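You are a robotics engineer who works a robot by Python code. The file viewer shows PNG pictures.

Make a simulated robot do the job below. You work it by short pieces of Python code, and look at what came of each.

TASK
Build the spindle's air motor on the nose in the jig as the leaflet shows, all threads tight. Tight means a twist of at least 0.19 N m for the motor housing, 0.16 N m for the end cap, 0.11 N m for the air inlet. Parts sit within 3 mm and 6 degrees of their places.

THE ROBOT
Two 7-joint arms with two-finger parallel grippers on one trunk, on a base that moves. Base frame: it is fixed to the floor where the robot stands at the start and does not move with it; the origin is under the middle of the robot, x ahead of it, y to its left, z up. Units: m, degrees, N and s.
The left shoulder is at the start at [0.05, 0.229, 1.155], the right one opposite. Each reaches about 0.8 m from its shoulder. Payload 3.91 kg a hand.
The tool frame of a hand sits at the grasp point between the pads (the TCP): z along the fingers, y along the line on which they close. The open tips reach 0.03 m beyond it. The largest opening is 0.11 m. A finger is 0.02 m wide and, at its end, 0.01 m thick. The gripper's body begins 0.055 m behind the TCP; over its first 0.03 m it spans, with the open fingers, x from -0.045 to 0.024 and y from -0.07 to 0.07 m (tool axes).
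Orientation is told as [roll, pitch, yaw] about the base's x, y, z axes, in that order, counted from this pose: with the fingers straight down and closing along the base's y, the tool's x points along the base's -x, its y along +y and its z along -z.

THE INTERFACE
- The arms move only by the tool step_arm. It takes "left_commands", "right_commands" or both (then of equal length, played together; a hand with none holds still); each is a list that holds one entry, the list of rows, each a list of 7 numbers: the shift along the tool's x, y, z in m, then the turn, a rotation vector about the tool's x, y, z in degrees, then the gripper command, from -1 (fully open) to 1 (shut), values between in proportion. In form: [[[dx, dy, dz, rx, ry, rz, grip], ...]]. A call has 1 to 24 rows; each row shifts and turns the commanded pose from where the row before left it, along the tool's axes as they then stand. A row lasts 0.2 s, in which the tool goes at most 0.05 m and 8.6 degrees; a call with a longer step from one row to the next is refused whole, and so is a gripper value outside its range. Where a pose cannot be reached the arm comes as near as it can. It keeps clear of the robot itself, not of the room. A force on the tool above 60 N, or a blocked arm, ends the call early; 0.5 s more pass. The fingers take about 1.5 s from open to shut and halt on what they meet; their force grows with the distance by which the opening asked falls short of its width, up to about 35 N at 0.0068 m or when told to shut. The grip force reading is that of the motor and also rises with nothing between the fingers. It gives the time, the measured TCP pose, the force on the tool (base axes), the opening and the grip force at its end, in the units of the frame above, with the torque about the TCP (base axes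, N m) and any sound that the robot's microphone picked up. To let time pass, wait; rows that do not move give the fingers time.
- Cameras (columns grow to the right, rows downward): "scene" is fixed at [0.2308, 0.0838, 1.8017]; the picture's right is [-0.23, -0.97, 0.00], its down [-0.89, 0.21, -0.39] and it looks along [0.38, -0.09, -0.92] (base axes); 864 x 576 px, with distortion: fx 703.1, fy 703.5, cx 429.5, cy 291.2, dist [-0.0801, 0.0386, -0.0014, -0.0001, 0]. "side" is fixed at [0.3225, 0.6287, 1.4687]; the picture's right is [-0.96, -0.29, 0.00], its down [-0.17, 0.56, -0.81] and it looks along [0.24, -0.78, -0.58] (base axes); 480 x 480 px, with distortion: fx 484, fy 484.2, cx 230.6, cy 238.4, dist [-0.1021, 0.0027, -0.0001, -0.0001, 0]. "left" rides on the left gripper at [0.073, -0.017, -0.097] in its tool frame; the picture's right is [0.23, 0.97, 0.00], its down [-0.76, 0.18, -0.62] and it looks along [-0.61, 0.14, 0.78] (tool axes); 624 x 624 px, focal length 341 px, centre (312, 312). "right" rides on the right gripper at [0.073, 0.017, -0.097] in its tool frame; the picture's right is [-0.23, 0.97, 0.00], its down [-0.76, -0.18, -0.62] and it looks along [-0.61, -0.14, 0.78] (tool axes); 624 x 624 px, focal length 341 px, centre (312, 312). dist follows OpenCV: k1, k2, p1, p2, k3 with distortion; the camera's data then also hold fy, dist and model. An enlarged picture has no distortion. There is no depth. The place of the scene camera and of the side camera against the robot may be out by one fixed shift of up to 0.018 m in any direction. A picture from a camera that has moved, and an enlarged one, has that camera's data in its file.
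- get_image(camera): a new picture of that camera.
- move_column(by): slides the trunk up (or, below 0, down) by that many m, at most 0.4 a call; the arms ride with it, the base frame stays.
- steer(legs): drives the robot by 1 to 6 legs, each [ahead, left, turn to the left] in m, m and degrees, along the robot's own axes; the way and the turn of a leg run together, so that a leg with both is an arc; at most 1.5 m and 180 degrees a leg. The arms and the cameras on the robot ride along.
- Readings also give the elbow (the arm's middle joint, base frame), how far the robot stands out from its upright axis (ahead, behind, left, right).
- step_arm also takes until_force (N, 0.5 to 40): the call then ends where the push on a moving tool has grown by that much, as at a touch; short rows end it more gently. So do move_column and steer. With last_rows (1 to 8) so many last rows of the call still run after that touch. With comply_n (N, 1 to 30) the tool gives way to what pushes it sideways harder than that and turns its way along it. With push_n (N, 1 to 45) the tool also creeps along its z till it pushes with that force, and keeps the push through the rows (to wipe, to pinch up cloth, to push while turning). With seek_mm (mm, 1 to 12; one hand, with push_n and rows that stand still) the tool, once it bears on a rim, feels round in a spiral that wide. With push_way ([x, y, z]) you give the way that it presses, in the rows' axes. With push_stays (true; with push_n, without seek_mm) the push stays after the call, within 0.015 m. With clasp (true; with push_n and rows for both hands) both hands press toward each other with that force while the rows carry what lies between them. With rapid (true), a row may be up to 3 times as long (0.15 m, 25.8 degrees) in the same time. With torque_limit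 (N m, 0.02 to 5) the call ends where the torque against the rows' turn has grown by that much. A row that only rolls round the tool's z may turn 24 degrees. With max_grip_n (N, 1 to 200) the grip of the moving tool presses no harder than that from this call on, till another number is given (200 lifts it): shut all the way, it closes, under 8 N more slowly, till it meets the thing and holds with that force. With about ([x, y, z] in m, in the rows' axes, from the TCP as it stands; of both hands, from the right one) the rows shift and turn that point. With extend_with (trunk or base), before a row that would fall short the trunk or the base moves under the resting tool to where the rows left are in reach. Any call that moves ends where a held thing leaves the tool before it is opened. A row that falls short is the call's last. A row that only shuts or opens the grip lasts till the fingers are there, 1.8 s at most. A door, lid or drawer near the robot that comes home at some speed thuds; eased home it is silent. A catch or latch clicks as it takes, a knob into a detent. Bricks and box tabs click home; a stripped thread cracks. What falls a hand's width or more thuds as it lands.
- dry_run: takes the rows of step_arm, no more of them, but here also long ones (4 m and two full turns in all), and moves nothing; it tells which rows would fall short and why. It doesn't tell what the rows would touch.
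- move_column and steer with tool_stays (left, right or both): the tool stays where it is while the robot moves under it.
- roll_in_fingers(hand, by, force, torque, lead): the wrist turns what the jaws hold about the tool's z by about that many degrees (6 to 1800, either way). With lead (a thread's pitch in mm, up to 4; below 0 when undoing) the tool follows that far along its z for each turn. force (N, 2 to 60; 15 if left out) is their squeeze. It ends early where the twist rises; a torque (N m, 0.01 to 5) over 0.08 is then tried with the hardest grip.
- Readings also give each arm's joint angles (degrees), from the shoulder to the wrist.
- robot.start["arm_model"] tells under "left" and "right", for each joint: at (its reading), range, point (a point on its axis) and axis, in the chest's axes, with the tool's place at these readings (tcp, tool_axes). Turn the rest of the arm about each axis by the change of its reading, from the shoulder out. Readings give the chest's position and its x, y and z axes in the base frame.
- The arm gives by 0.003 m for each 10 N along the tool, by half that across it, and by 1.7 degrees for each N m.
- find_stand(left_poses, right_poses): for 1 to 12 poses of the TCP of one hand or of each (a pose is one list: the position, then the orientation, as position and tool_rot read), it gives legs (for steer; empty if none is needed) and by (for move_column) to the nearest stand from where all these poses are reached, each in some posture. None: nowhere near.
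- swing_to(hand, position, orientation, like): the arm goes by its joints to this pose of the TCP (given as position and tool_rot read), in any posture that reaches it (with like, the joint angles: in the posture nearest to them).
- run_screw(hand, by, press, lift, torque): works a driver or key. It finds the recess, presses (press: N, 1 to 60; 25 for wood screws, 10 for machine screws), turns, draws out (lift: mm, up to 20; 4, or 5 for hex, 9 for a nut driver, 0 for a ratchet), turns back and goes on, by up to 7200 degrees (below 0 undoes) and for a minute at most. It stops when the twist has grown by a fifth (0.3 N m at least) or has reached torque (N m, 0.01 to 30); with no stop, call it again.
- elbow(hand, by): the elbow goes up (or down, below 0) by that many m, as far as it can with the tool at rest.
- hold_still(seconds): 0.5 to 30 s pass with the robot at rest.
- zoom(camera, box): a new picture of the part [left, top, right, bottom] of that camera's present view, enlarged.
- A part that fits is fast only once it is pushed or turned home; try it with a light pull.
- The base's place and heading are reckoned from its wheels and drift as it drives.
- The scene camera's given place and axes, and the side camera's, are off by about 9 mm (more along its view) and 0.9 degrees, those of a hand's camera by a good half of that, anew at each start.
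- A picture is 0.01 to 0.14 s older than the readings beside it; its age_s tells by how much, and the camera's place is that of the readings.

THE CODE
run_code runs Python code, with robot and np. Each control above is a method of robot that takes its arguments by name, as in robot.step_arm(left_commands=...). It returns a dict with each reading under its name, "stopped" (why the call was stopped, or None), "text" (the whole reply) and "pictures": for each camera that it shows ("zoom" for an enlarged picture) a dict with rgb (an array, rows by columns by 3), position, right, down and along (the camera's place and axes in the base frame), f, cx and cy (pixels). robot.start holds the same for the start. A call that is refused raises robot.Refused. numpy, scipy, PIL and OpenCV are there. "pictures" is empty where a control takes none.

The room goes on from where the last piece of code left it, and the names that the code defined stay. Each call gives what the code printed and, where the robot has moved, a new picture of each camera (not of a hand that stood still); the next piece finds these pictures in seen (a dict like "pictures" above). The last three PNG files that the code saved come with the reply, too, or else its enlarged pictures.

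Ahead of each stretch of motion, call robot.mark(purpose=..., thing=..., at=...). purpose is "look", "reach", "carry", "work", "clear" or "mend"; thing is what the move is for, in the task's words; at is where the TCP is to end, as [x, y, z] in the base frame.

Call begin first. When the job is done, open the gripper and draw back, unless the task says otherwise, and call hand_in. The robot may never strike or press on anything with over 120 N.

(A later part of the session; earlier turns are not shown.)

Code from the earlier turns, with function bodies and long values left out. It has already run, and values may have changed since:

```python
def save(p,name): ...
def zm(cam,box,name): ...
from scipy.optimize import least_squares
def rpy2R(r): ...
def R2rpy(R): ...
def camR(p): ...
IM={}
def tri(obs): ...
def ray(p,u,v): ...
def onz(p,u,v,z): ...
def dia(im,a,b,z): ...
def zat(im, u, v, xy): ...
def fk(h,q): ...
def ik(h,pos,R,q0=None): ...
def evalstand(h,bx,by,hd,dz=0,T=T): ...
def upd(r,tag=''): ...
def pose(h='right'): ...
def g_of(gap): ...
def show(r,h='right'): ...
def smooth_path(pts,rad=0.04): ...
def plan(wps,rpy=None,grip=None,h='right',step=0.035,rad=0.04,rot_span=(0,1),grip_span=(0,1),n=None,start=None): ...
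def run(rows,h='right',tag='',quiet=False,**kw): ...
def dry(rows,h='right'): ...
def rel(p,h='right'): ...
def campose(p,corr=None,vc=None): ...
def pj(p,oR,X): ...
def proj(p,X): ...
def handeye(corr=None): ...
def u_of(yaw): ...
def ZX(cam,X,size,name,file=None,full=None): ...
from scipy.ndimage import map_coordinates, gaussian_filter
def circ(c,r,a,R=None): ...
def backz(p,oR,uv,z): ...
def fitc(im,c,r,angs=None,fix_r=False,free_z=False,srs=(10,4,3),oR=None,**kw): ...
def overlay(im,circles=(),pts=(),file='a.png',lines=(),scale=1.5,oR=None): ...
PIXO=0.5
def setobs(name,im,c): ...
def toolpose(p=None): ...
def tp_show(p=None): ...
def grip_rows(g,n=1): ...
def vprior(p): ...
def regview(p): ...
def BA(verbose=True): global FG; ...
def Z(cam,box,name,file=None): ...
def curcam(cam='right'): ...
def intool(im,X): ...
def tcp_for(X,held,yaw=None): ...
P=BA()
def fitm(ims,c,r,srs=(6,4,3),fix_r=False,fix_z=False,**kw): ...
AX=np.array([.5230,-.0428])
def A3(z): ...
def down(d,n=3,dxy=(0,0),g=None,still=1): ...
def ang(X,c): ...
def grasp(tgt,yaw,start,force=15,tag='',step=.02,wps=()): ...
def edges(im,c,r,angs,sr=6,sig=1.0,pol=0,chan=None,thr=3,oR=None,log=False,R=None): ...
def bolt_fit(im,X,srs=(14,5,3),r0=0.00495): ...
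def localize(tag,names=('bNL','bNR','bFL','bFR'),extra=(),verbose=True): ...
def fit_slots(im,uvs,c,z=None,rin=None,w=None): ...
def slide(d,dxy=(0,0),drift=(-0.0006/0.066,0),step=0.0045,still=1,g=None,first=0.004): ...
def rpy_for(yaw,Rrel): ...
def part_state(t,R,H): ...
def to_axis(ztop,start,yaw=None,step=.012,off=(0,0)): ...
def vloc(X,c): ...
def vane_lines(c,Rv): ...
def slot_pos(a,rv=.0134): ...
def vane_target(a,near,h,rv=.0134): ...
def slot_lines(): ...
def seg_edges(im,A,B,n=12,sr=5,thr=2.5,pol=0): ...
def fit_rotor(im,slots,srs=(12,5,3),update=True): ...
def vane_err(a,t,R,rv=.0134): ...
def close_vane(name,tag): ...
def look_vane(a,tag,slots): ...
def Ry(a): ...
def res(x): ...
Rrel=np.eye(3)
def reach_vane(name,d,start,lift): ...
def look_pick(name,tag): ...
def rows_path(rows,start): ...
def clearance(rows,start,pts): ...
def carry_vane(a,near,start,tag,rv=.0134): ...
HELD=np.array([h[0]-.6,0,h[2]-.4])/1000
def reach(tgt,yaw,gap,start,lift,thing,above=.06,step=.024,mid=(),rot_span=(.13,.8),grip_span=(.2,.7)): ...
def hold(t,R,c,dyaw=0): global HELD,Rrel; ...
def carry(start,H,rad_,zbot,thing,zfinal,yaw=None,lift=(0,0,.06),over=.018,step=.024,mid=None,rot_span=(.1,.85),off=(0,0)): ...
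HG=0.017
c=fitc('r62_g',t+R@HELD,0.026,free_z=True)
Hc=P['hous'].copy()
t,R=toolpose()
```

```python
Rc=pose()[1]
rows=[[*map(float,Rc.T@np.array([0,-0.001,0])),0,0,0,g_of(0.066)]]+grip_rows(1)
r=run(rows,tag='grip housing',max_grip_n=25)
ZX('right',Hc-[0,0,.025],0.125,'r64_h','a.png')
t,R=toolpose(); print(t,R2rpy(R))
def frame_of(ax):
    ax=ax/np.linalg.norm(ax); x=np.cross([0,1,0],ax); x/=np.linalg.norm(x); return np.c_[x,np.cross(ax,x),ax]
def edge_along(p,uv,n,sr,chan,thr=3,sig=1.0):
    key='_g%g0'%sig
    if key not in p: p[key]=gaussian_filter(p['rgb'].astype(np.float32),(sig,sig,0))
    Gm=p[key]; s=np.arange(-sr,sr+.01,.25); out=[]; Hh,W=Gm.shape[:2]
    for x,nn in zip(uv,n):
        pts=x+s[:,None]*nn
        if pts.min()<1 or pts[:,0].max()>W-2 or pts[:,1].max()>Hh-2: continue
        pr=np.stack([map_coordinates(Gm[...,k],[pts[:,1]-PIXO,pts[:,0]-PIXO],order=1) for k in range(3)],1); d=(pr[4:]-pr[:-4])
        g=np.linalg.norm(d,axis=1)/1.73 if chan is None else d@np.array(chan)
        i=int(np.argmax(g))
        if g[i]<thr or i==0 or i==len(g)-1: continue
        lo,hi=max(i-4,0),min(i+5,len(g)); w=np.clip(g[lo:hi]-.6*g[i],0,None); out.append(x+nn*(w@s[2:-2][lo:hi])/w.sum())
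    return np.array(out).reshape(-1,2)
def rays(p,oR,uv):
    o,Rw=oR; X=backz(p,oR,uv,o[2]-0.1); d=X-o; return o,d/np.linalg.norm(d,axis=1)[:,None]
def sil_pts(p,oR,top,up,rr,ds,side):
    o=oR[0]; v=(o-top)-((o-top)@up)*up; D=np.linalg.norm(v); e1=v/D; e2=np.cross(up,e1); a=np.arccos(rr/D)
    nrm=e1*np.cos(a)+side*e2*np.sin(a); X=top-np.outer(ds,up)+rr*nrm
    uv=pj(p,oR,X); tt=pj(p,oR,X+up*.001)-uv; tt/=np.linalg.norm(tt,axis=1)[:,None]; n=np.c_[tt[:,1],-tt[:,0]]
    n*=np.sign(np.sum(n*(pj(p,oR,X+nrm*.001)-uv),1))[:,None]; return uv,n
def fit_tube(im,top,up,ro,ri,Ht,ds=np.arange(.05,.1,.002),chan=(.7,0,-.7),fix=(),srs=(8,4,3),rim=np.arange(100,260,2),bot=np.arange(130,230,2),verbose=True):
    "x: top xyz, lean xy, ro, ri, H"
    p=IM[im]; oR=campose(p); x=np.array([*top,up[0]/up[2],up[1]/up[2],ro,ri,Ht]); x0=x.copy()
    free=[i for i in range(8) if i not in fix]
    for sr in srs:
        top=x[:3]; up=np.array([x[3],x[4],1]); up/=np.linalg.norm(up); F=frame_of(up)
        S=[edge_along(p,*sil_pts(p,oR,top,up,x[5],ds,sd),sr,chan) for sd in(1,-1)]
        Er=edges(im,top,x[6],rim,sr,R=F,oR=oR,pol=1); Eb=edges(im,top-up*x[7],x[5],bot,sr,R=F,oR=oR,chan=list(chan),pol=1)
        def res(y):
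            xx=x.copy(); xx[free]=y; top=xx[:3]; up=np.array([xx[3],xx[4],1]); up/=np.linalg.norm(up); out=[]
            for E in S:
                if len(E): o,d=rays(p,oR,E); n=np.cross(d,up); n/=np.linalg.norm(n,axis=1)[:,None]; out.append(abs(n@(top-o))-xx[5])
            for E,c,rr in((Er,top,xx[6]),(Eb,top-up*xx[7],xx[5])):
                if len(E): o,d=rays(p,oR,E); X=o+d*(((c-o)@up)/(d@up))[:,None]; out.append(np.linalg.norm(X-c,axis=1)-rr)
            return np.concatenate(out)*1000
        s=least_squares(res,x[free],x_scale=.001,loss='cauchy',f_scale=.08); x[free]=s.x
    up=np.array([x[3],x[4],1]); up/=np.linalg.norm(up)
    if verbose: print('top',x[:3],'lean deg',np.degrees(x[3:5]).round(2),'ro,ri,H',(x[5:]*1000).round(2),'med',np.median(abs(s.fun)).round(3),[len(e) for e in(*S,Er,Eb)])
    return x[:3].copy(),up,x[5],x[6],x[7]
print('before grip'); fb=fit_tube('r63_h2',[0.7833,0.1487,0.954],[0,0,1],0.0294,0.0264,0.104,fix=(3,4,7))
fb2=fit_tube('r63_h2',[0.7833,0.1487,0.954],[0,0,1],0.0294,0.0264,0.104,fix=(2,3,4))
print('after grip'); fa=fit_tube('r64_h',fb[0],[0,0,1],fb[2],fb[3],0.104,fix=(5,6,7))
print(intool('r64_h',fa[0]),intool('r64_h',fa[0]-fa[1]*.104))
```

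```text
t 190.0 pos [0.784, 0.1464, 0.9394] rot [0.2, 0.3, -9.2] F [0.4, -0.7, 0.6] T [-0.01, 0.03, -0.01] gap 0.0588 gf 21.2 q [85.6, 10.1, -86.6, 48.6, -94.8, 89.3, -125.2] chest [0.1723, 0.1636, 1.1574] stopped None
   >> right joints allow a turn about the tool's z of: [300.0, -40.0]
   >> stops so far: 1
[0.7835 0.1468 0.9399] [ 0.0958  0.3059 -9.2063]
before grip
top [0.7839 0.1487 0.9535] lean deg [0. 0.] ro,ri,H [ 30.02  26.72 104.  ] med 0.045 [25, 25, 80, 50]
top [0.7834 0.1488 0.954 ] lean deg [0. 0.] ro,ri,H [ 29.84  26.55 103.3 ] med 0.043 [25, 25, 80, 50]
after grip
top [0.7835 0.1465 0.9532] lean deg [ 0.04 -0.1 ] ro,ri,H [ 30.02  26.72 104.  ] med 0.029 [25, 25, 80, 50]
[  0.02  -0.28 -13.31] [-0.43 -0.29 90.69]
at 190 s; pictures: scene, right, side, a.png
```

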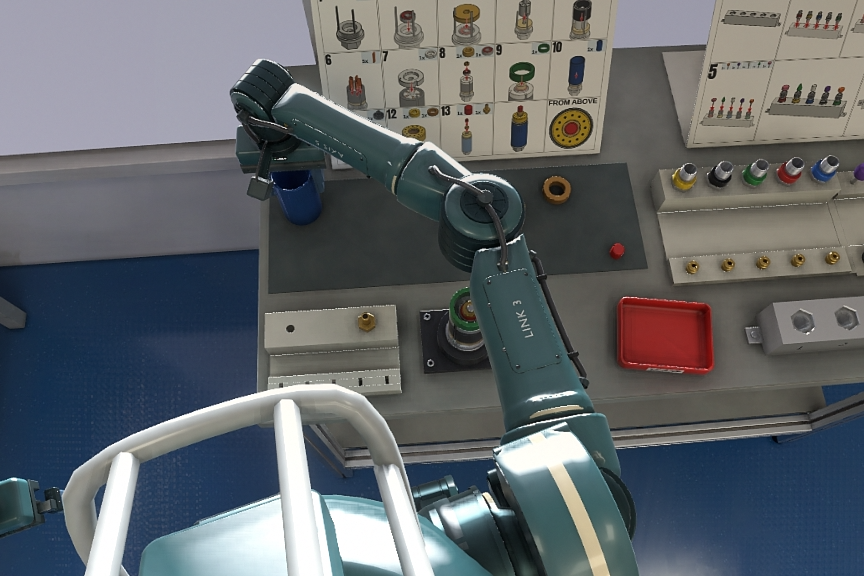

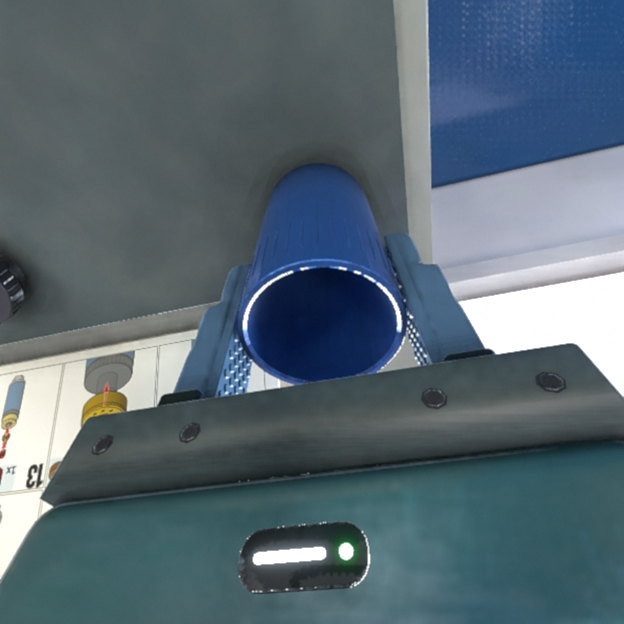

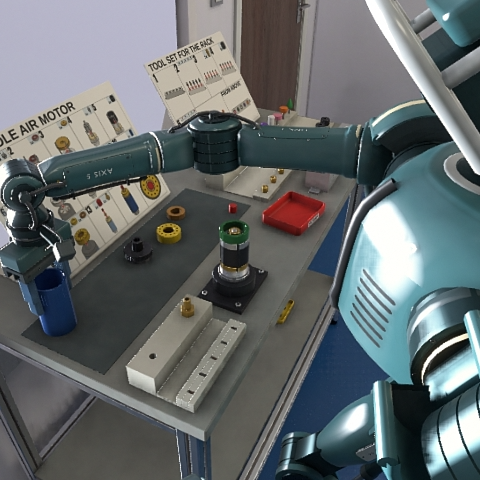

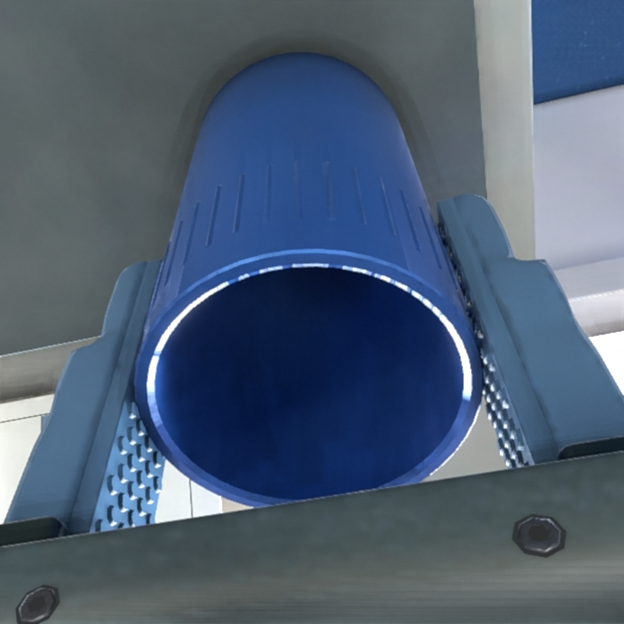

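```python
OBST={'stack':(AX,.0265,.9855),'inlet':(P['inlet'][:2],.013,.922),'ecap':(P['ecap'][:2],.03,.894)}
def clearance(rows,start,pts):
    pp=rows_path(rows,start); best={}
    for (a,Ra),(b,Rb) in zip(pp[:-1],pp[1:]):
        for s in np.linspace(0,1,8):
            for X in (a+(b-a)*s)+np.array(pts)@(Ra*(1-s)+Rb*s).T:
                for n,(c,rr,zt) in OBST.items():
                    dr=np.linalg.norm(X[:2]-c)-rr; dz=X[2]-zt; dd=np.hypot(max(dr,0),max(dz,0)) if max(dr,dz)>0 else max(dr,dz)
                    best[n]=min(best.get(n,1e9),round(float(dd)*1000,1))
    return best
def hold2(t,R,top,up):
    global HELD,Rrel
    HELD=R.T@(np.array(top)-t); z=-np.array(up); x=R[:,0]-(R[:,0]@z)*z; x/=np.linalg.norm(x); Rrel=R.T@np.c_[x,np.cross(z,x),z]; print('held',HELD*1000,'axis in tool',np.degrees(Rrel[:2,2]).round(2))
HH=0.104
hold2(t,R,fa[0],fa[1])
rp=rpy_for(-9,Rrel); tgt=A3(0.993+HH)+[0,0.0004,0]-rpy2R(rp)@HELD; print(rp,tgt)
dxy=(t-tgt)*[1,1,0]; L=np.linalg.norm(dxy); apex=tgt+[0,0,.018]
wps=[t+[0,0,.07],apex+dxy/L*.13,apex,tgt]
rows_h=plan(wps,rpy=rp,start=(t,R),step=.022,rad=.045,rot_span=(.1,.85)); rows_h=(rows_h+grip_rows(1))[:24]
pts=[HELD+np.array([.03*np.cos(a)*k,.03*np.sin(a)*k,HH]) for a in np.arange(0,6.28,.26) for k in(1,.5,0)]
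print(len(rows_h),clearance(rows_h,(t,R),pts))
for p_,_ in rows_path(rows_h,(t,R)): print(((p_-A3(0))*1000).round(0),end=' ')
print(robot.dry_run(right_commands=[rows_h])['text'])
```

```text
held [  0.0222  -0.2796 -13.3113] axis in tool [-0.25 -0.  ]
[ 0.0048  0.2514 -9.    ] [ 0.523  -0.0421  1.0837]
22 {'stack': 7.4, 'inlet': 90.8, 'ecap': 124.6}
[261. 190. 940.] [261. 190. 947.] [261. 190. 964.] [259. 188. 985.] [ 252.  183. 1004.] [ 240.  175. 1020.] [ 225.  164. 1031.] [ 209.  153. 1040.] [ 194.  141. 1049.] [ 178.  130. 1059.] [ 162.  118. 1068.] [ 147.  107. 1077.] [ 131.   96. 1086.] [ 115.   84. 1094.] [  98.   72. 1098.] [  80.   59. 1101.] [  63.   46. 1102.] [  46.   34. 1102.] [  28.   21. 1101.] [  11.    9. 1099.] [   0.    1. 1091.] [   0.    1. 1084.] [   0.    1. 1084.] every row is in reach
at 190 s; pictures: scene, side
```

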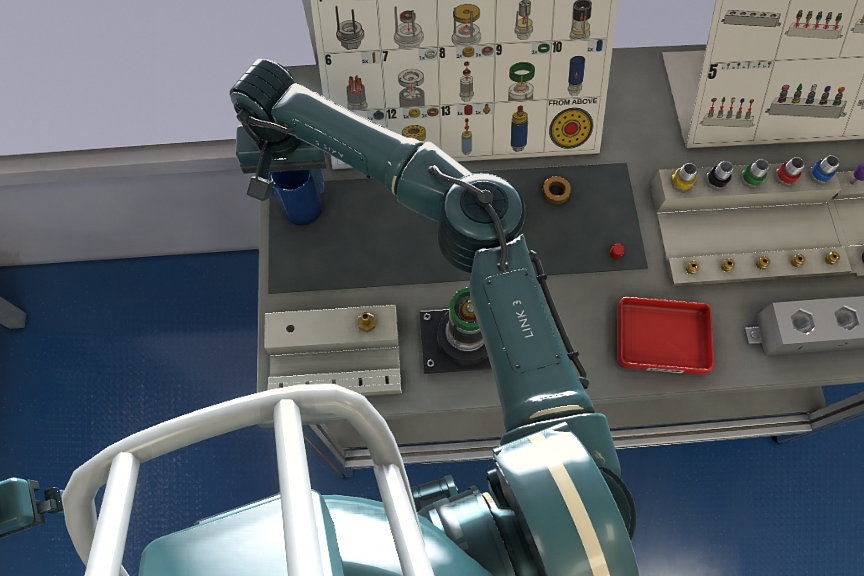

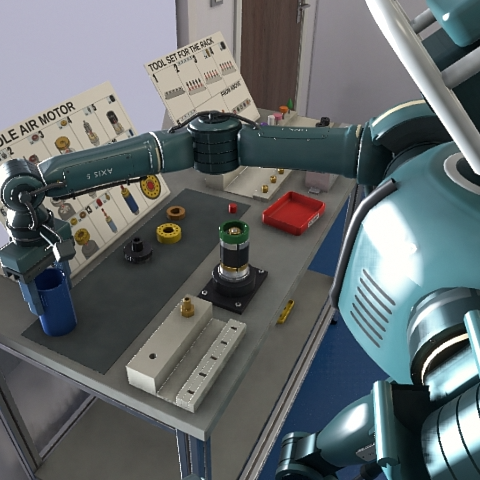

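```python
robot.mark(purpose='carry',thing='motor housing',at=(tgt-[0,0,0.993-0.902]).tolist())
r=run(rows_h,tag='hover housing')
t,R=localize('r65'); ct,cb=part_state(t,R,HH)
ZX('right',ct-[0,0,.03],0.13,'r65_h','a.png'); ZX('side',A3(.99),0.12,'d65','b.png'); ZX('scene',A3(.98),0.11,'s65','c.png')
f=fit_tube('r65_h',ct,-(R@Rrel)[:,2],fa[2],fa[3],HH,fix=(5,6,7)); print((f[0]-A3(0))*1000,(f[0]-f[1]*HH-A3(0))*1000)
```

```text
t 194.6 pos [0.5212, -0.0432, 1.0824] rot [0.2, 0.3, -9.2] F [0.6, -1.0, -1.8] T [-0.02, -0.01, 0.01] gap 0.0588 gf 21.0 q [101.5, 66.3, -77.0, 129.6, -70.7, 104.9, -97.2] chest [0.1729, 0.1636, 1.1567] stopped None
   >> right joints allow a turn about the tool's z of: [270.0, -70.0]
   >> stops so far: 1
  skip bFR 4.95 nan 0
loc ['bNL', 'bNR', 'bFL'] res 0.2 tool [ 0.5215 -0.0431  1.0821] [ 0.11  0.26 -9.18] vs prior [0.18 0.07 0.1 ]
  top [  -1.5    -0.61 1095.43] bottom [ -1.47  -0.43 991.43] rpy [ 0.1   0.   -9.18]
top [ 0.5215 -0.0434  1.0953] lean deg [ 0.02 -0.11] ro,ri,H [ 30.02  26.72 104.  ] med 0.033 [25, 25, 80, 50]
[  -1.4524   -0.6353 1095.334 ] [ -1.4957  -0.4367 991.3341]
at 195 s; pictures: scene, right, side, a.png, b.png, c.png
```

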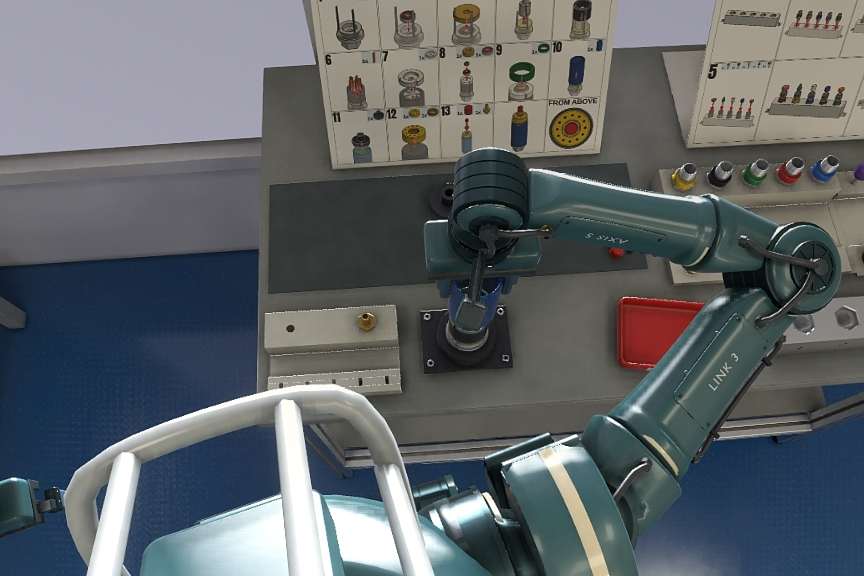

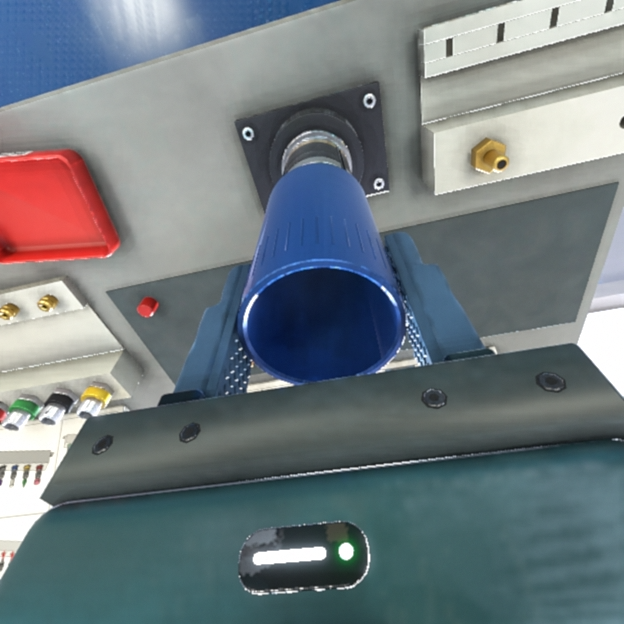

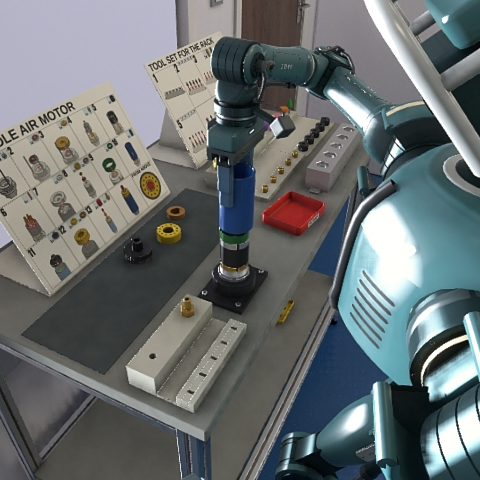

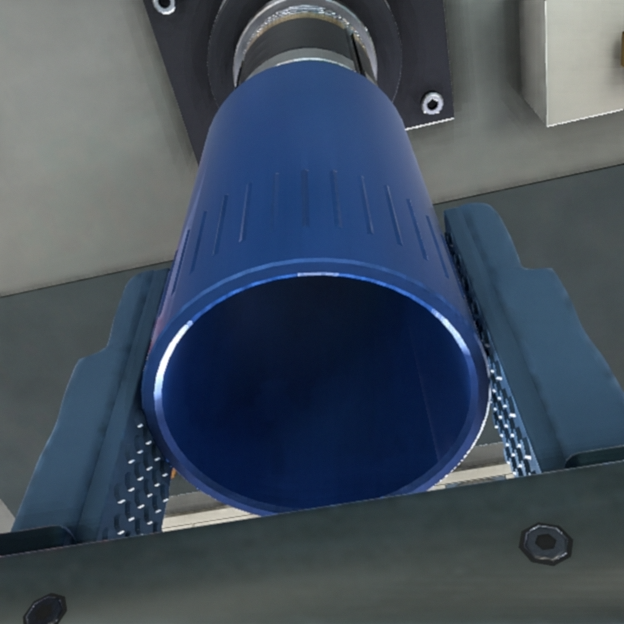

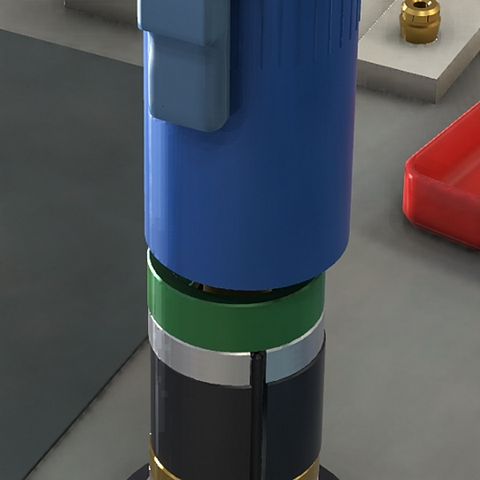

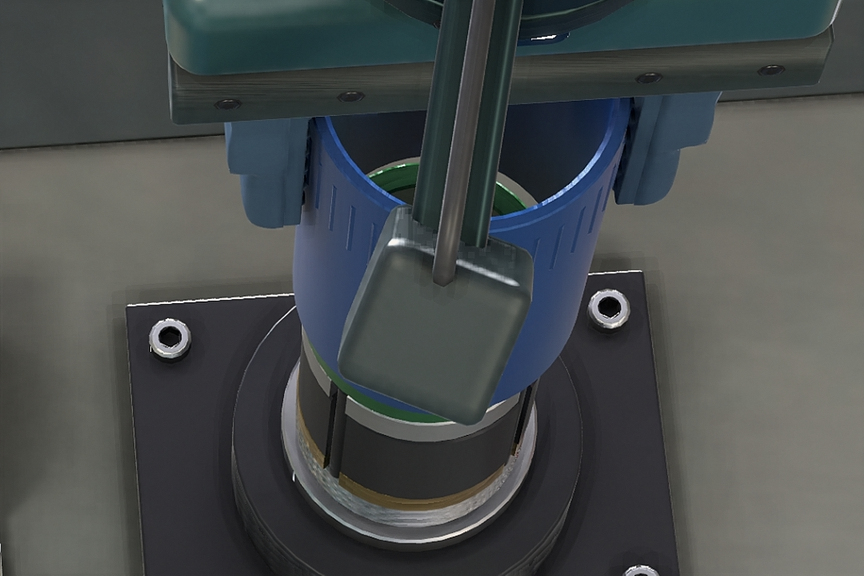

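```python
Rc=pose()[1]
rows=[[*map(float,Rc.T@np.array([0.0015,0.0008,-0.0015])),0,0,0,1.]]+slide(0.027,(0,0),first=0.002,step=.0042)
r=run(rows,tag='housing down 1',until_force=3.5)
t,R=localize('r66'); ct,cb=part_state(t,R,HH)
ZX('right',ct-[0,0,.03],0.13,'r66_h','a.png'); ZX('side',A3(.96),0.13,'d66','b.png'); ZX('scene',A3(.98),0.11,'s66','c.png')
f=fit_tube('r66_h',ct,-(R@Rrel)[:,2],fa[2],fa[3],HH,fix=(5,6,7)); print((f[0]-A3(0))*1000,(f[0]-f[1]*HH-A3(0))*1000)
```

```text
t 197.0 pos [0.5255, -0.0422, 1.0553] rot [0.2, 0.2, -9.2] F [1.2, -0.5, -2.0] T [-0.02, 0.0, -0.01] gap 0.0588 gf 20.7 q [97.8, 67.2, -78.7, 131.2, -75.1, 101.8, -97.7] chest [0.1729, 0.1636, 1.1567] stopped stopped in row 9 (right hand): the force on the tool changed by as much as was asked; the commanded pose now lies on the row's line, as far along as the tool got
   >> right joints allow a turn about the tool's z of: [270.0, -70.0]
   >> stops so far: 1
   >> stopped in row 9 (right hand): the force on the tool changed by as much as was asked; the commanded pose now lies on the row's line, as far along as the tool got
  skip bFR 5.06 0.025 20
loc ['bNL', 'bNR', 'bFL'] res 0.3 tool [ 0.524  -0.0424  1.055 ] [ 0.07  0.24 -9.18] vs prior [-0.79 -0.41 -0.53]
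  top [   0.96    0.06 1068.3 ] bottom [  1.     0.18 964.3 ] rpy [ 0.07 -0.01 -9.19]
top [ 0.524  -0.0428  1.0682] lean deg [ 0.03 -0.1 ] ro,ri,H [ 30.02  26.72 104.  ] med 0.034 [25, 25, 80, 50]
[   0.9876    0.0205 1068.1575] [  0.9284   0.1961 964.1576]
at 197 s; pictures: scene, right, side, a.png, b.png, c.png
```

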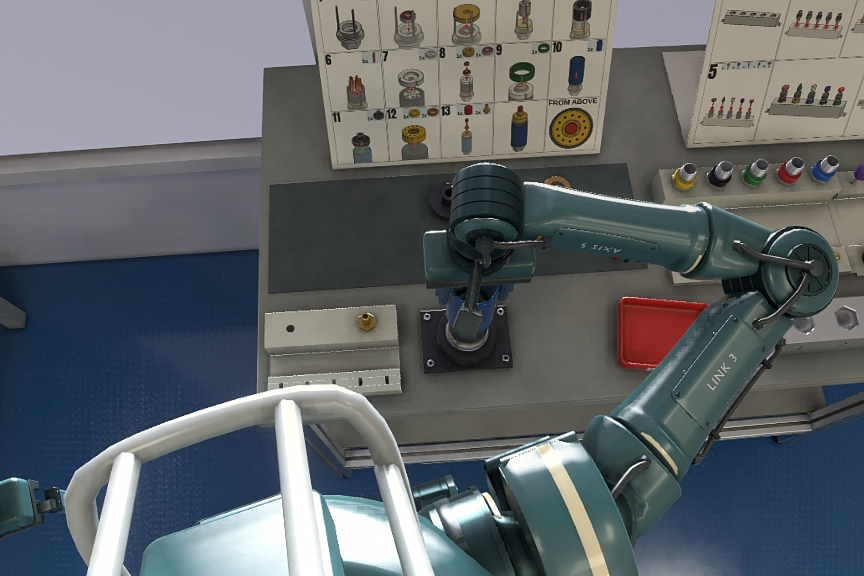

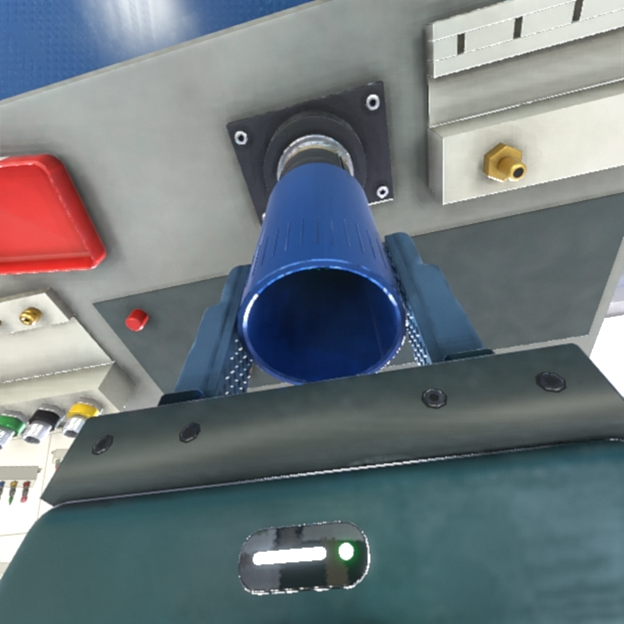

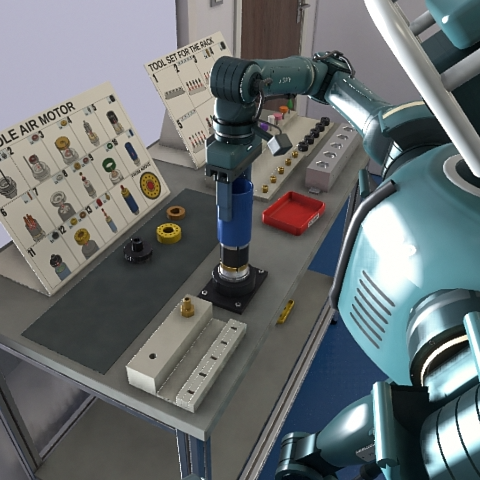

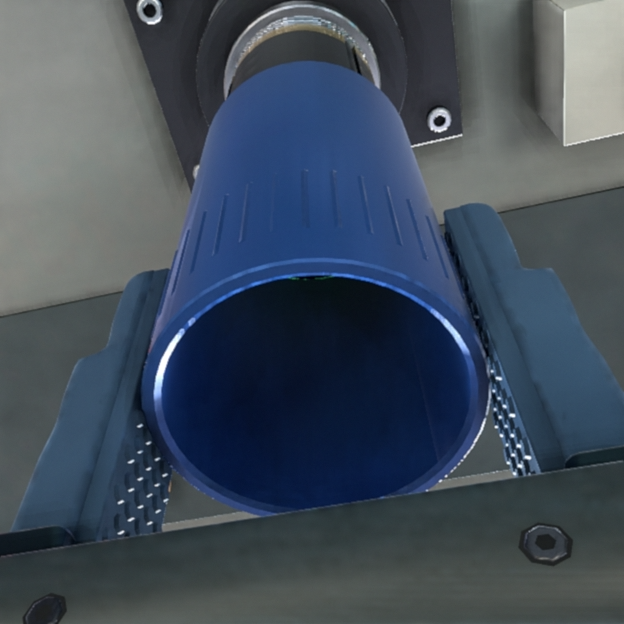

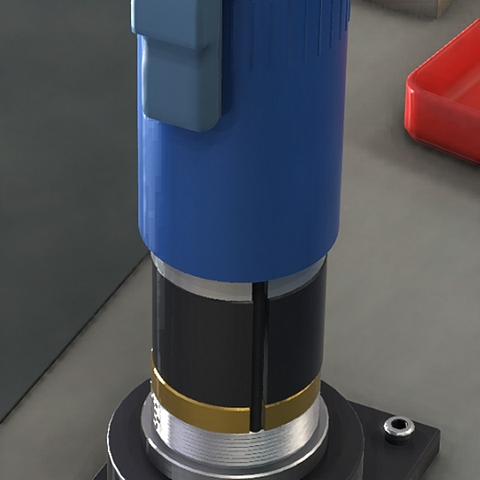

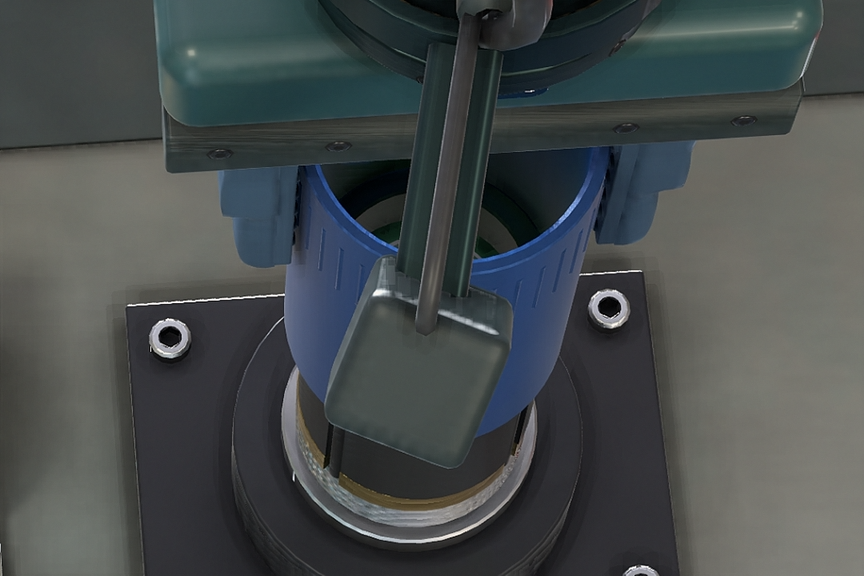

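```python
Rc=pose()[1]
rows=[[*map(float,Rc.T@np.array([-0.0008,0.0,0.0])),0,0,0,1.]]+slide(0.068,(0,0),first=0.002,step=.0042,drift=(-0.0006/0.066,-0.0002/.066))
r=run(rows,tag='housing down 2',until_force=4)
t,R=localize('r67'); ct,cb=part_state(t,R,HH)
ZX('right',ct-[0,0,.03],0.13,'r67_h','a.png'); ZX('side',A3(.92),0.13,'d67','b.png'); ZX('scene',A3(.94),0.11,'s67','c.png')
f=fit_tube('r67_h',ct,-(R@Rrel)[:,2],fa[2],fa[3],HH,fix=(5,6,7)); print((f[0]-A3(0))*1000,(f[0]-f[1]*HH-A3(0))*1000)
```

```text
t 200.8 pos [0.5234, -0.0435, 1.0026] rot [0.0, 0.1, -9.3] F [3.3, -1.6, -2.5] T [-0.06, -0.11, 0.02] gap 0.0588 gf 20.8 q [90.6, 68.9, -82.1, 133.9, -83.9, 96.0, -98.2] chest [0.1732, 0.1635, 1.1567] stopped stopped in row 16 (right hand): the force on the tool changed by as much as was asked; the commanded pose now lies on the row's line, as far along as the tool got
   >> right joints allow a turn about the tool's z of: [270.0, -70.0]
   >> stops so far: 1
   >> stopped in row 16 (right hand): the force on the tool changed by as much as was asked; the commanded pose now lies on the row's line, as far along as the tool got
  skip bFR 5.12 0.03 16
loc ['bNL', 'bNR', 'bFL'] res 0.3 tool [ 0.5234 -0.0428  1.0029] [ 0.    0.07 -9.22] vs prior [-0.14  0.09  0.59]
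  top [   0.3    -0.23 1016.17] bottom [  0.63  -0.29 912.17] rpy [-0.   -0.18 -9.22]
top [ 0.5232 -0.043   1.0163] lean deg [-0.4   0.09] ro,ri,H [ 30.02  26.72 104.  ] med 0.035 [25, 25, 80, 50]
[   0.1704   -0.1936 1016.2909] [  0.8987  -0.358  912.2935]
at 201 s; pictures: scene, right, side, a.png, b.png, c.png
```

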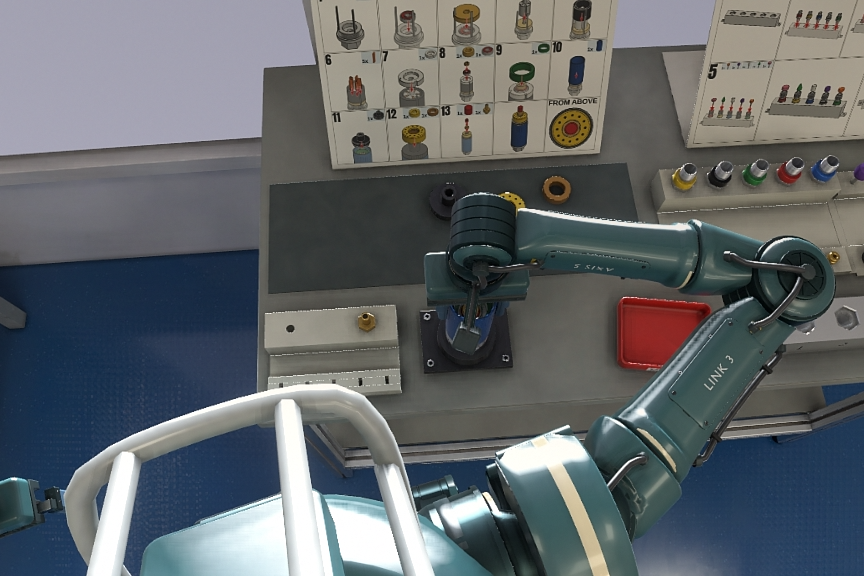

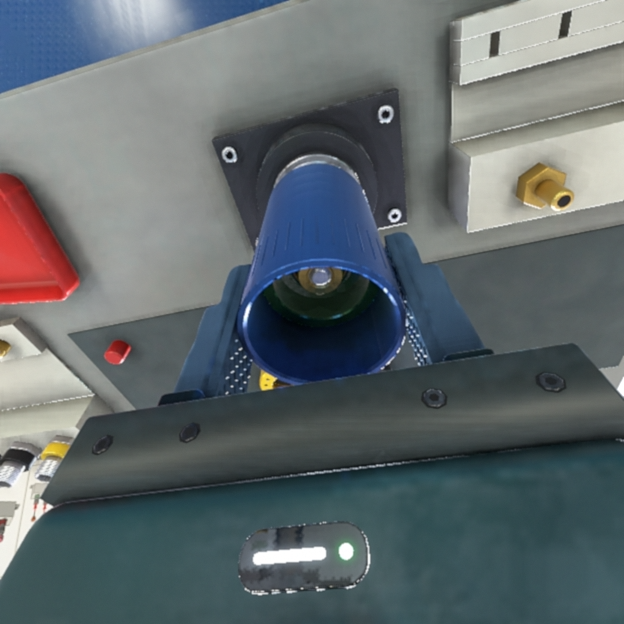

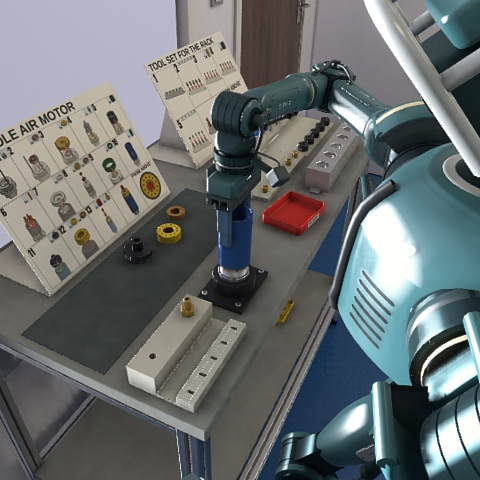

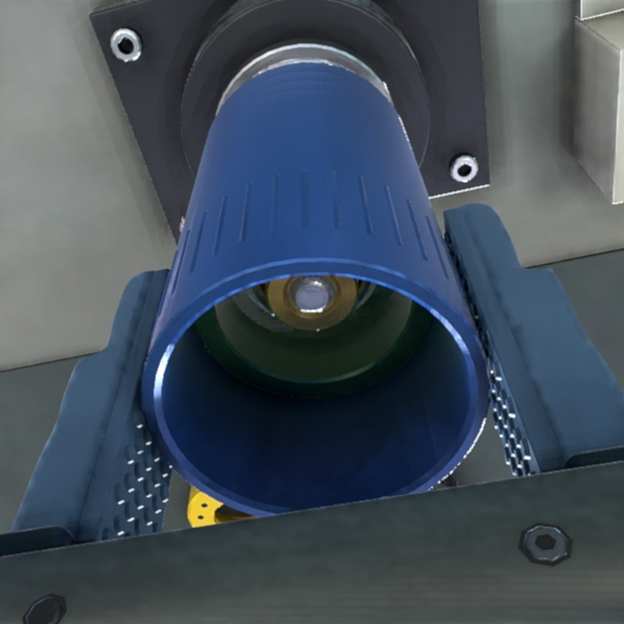

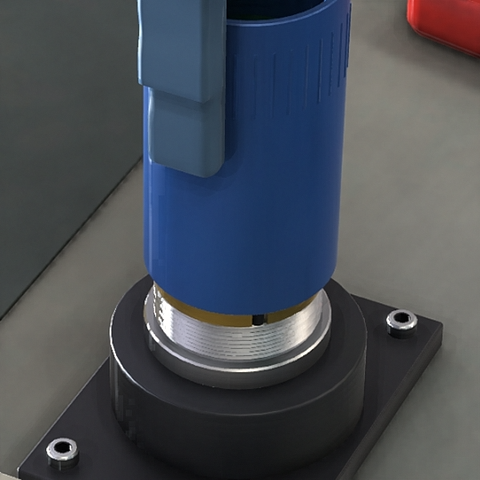

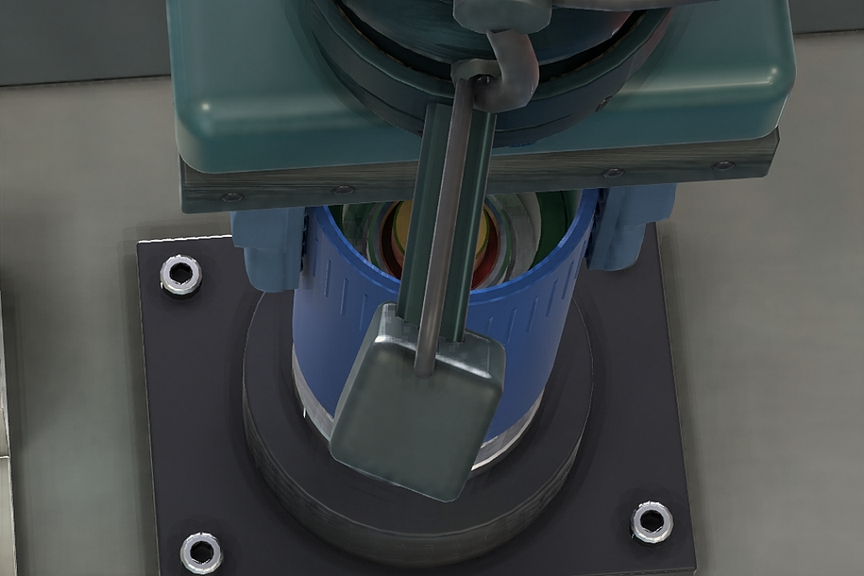

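```python
r=run(slide(0.018,(0.0003,-0.0001),first=0.002,step=.003,drift=(0,0),still=2),tag='housing down 3',until_force=6)
t,R=localize('r68'); ct,cb=part_state(t,R,HH)
ZX('right',ct-[0,0,.03],0.13,'r68_h','a.png'); ZX('side',A3(.91),0.11,'d68','b.png')
f=fit_tube('r68_h',ct,-(R@Rrel)[:,2],fa[2],fa[3],HH,fix=(5,6,7)); print((f[0]-A3(0))*1000,(f[0]-f[1]*HH-A3(0))*1000)
```

```text
t 202.8 pos [0.5239, -0.0429, 0.9861] rot [-0.1, 0.2, -9.3] F [2.9, -3.2, 0.5] T [-0.05, 0.02, 0.03] gap 0.0588 gf 21.6 q [88.2, 69.0, -83.5, 134.1, -86.9, 94.1, -98.4] chest [0.173, 0.1633, 1.1568] stopped None
   >> right joints allow a turn about the tool's z of: [270.0, -70.0]
   >> stops so far: 1
  skip bFR 5.08 0.032 13
loc ['bNL', 'bNR', 'bFL'] res 0.4 tool [ 0.5238 -0.0426  0.9855] [-0.1   0.27 -9.23] vs prior [-0.65 -0.08 -0.17]
  top [  0.81  -0.11 998.85] bottom [  0.75  -0.3  894.85] rpy [-0.11  0.02 -9.23]
top [ 0.5238 -0.0429  0.9989] lean deg [-0.08  0.14] ro,ri,H [ 30.02  26.72 104.  ] med 0.034 [25, 25, 79, 50]
[  0.7611  -0.1014 998.9372] [  0.8977  -0.3494 894.9376]
at 203 s; pictures: scene, right, side, a.png, b.png
```

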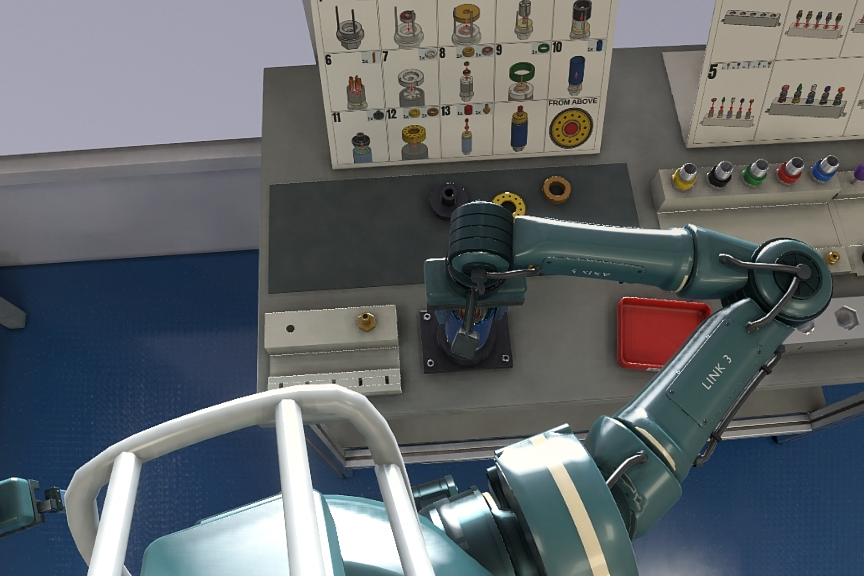

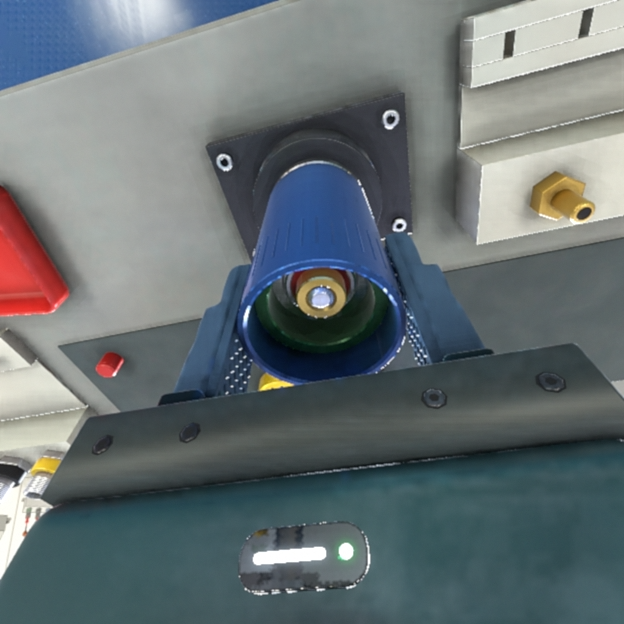

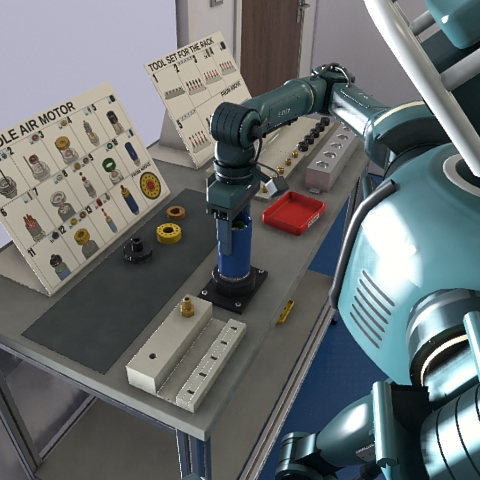

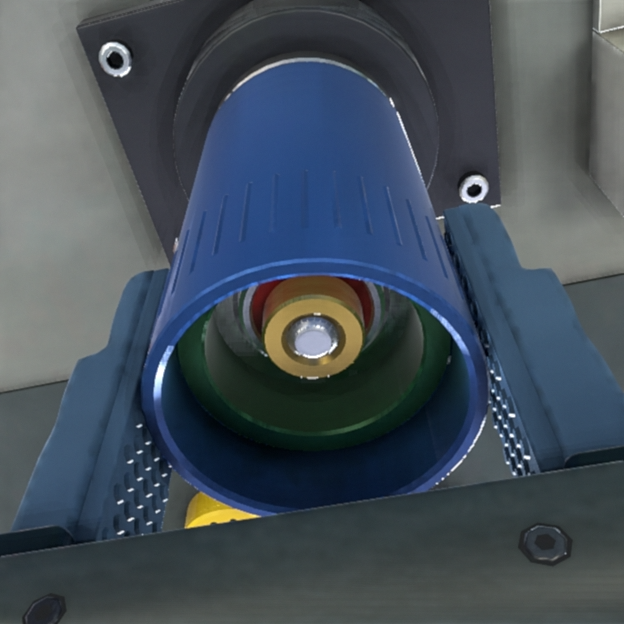

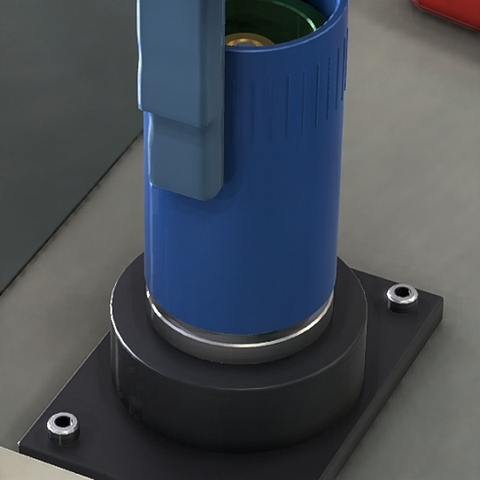

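```python
rows=[[0,0,0,0,0,a,1.] for a in [6,12]+[17]*13+[10,5]]+grip_rows(1)
print(sum(x[5] for x in rows)); d=robot.dry_run(right_commands=[rows])['text']; print(d)
if 'every row' in d:
    robot.mark(purpose='work',thing='motor housing',at=(t-[0,0,.003]).tolist())
    r=run(rows,tag='housing turn 1',push_n=5,torque_limit=0.2)
    ZX('side',A3(.91),0.11,'d69','b.png'); tp_show()
```

```text
254
every row is in reach
t 206.7 pos [0.5228, -0.0406, 0.985] rot [0.0, 0.2, 96.6] F [-2.0, 3.6, 2.7] T [-0.03, -0.03, 0.05] gap 0.0588 gf 20.9 q [81.3, 68.4, -76.2, 134.4, -88.3, 96.5, 156.3] chest [0.1725, 0.164, 1.1567] stopped None
   >> right joints allow a turn about the tool's z of: [10.0, -320.0]
   >> stops so far: 1
camtool [ 0.5238 -0.0412  0.985 ] [ 0.01  0.22 96.59]
at 207 s; pictures: scene, right, side, b.png
```

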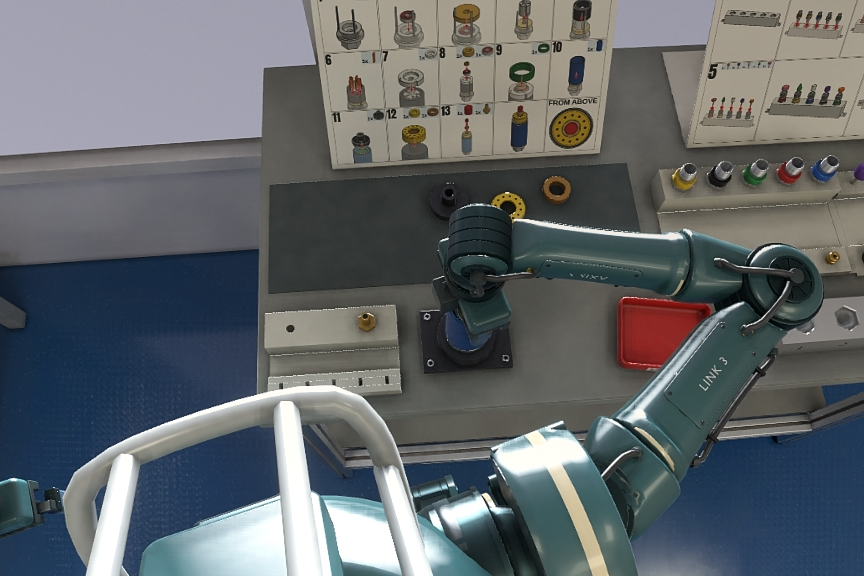

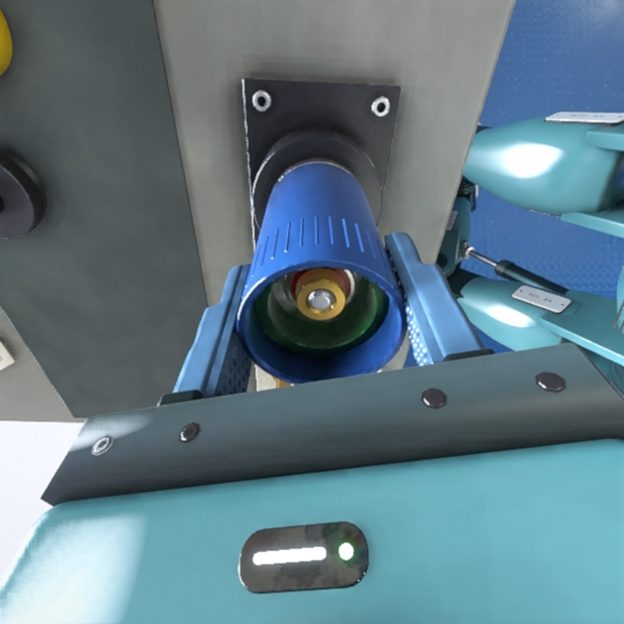

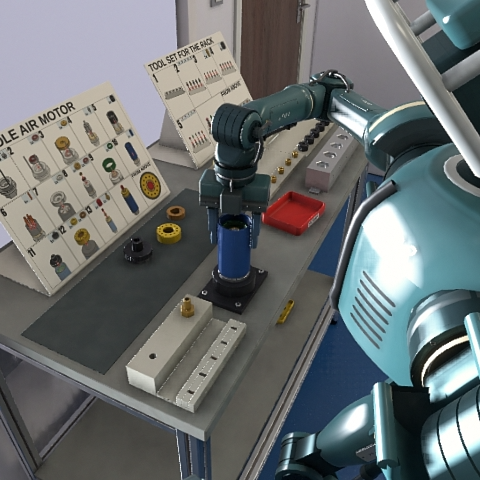

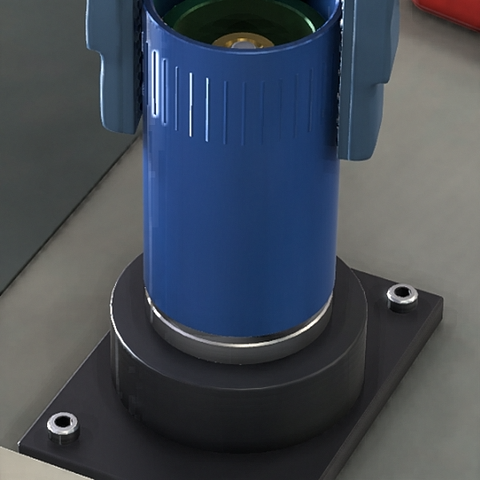

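```python
t,R=localize('r69'); ct,cb=part_state(t,R,HH)
ZX('right',ct-[0,0,.03],0.13,'r69_h','a.png')
f=fit_tube('r69_h',ct,-(R@Rrel)[:,2],fa[2],fa[3],HH,fix=(5,6,7),rim=np.arange(100,260,2)+105,bot=np.arange(130,230,2)+105); print((f[0]-A3(0))*1000,(f[0]-f[1]*HH-A3(0))*1000)
def zfit(im,c,r,angs,chan,sr=6,pol=1):
    p=IM[im]; oR=campose(p); c=np.array(c,float)
    for s_ in (sr,3):
        E=edges(im,c,r,angs,s_,chan=chan,pol=pol)
        s=least_squares(lambda z:(np.linalg.norm(backz(p,oR,E,z[0])[:,:2]-c[:2],axis=1)-r)*1000,[c[2]],x_scale=.001,loss='cauchy',f_scale=.1); c[2]=s.x[0]
    return round(c[2]*1000,2),len(E)
for im in('d68','d69'): print(im,zfit(im,A3(.8945),.03,np.arange(70,140,2),[.7,0,-.7]))
ZX('side',A3(.893)+[-.008,.028,0],0.05,'d69b','b.png')
```

```text
skip bNL 4.95 nan 0
  skip bFL 4.82 0.047 8
loc ['bNR', 'bFR'] res 0.4 tool [ 0.5229 -0.0414  0.9848] [ 0.05  0.23 96.62] vs prior [-0.77 -0.2  -0.19]
  top [  0.17   1.44 998.1 ] bottom [  0.08   1.47 894.1 ] rpy [ 0.05 -0.02 96.62]
top [ 0.5232 -0.0416  0.9984] lean deg [ 0.01 -0.07] ro,ri,H [ 30.02  26.72 104.  ] med 0.039 [25, 25, 51, 50]
[  0.1621   1.2481 998.435 ] [  0.1461   1.3715 894.4351]
d68 (np.float64(893.83), 6)
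d69 (np.float64(896.57), 35)
at 207 s; pictures: a.png, b.png
```

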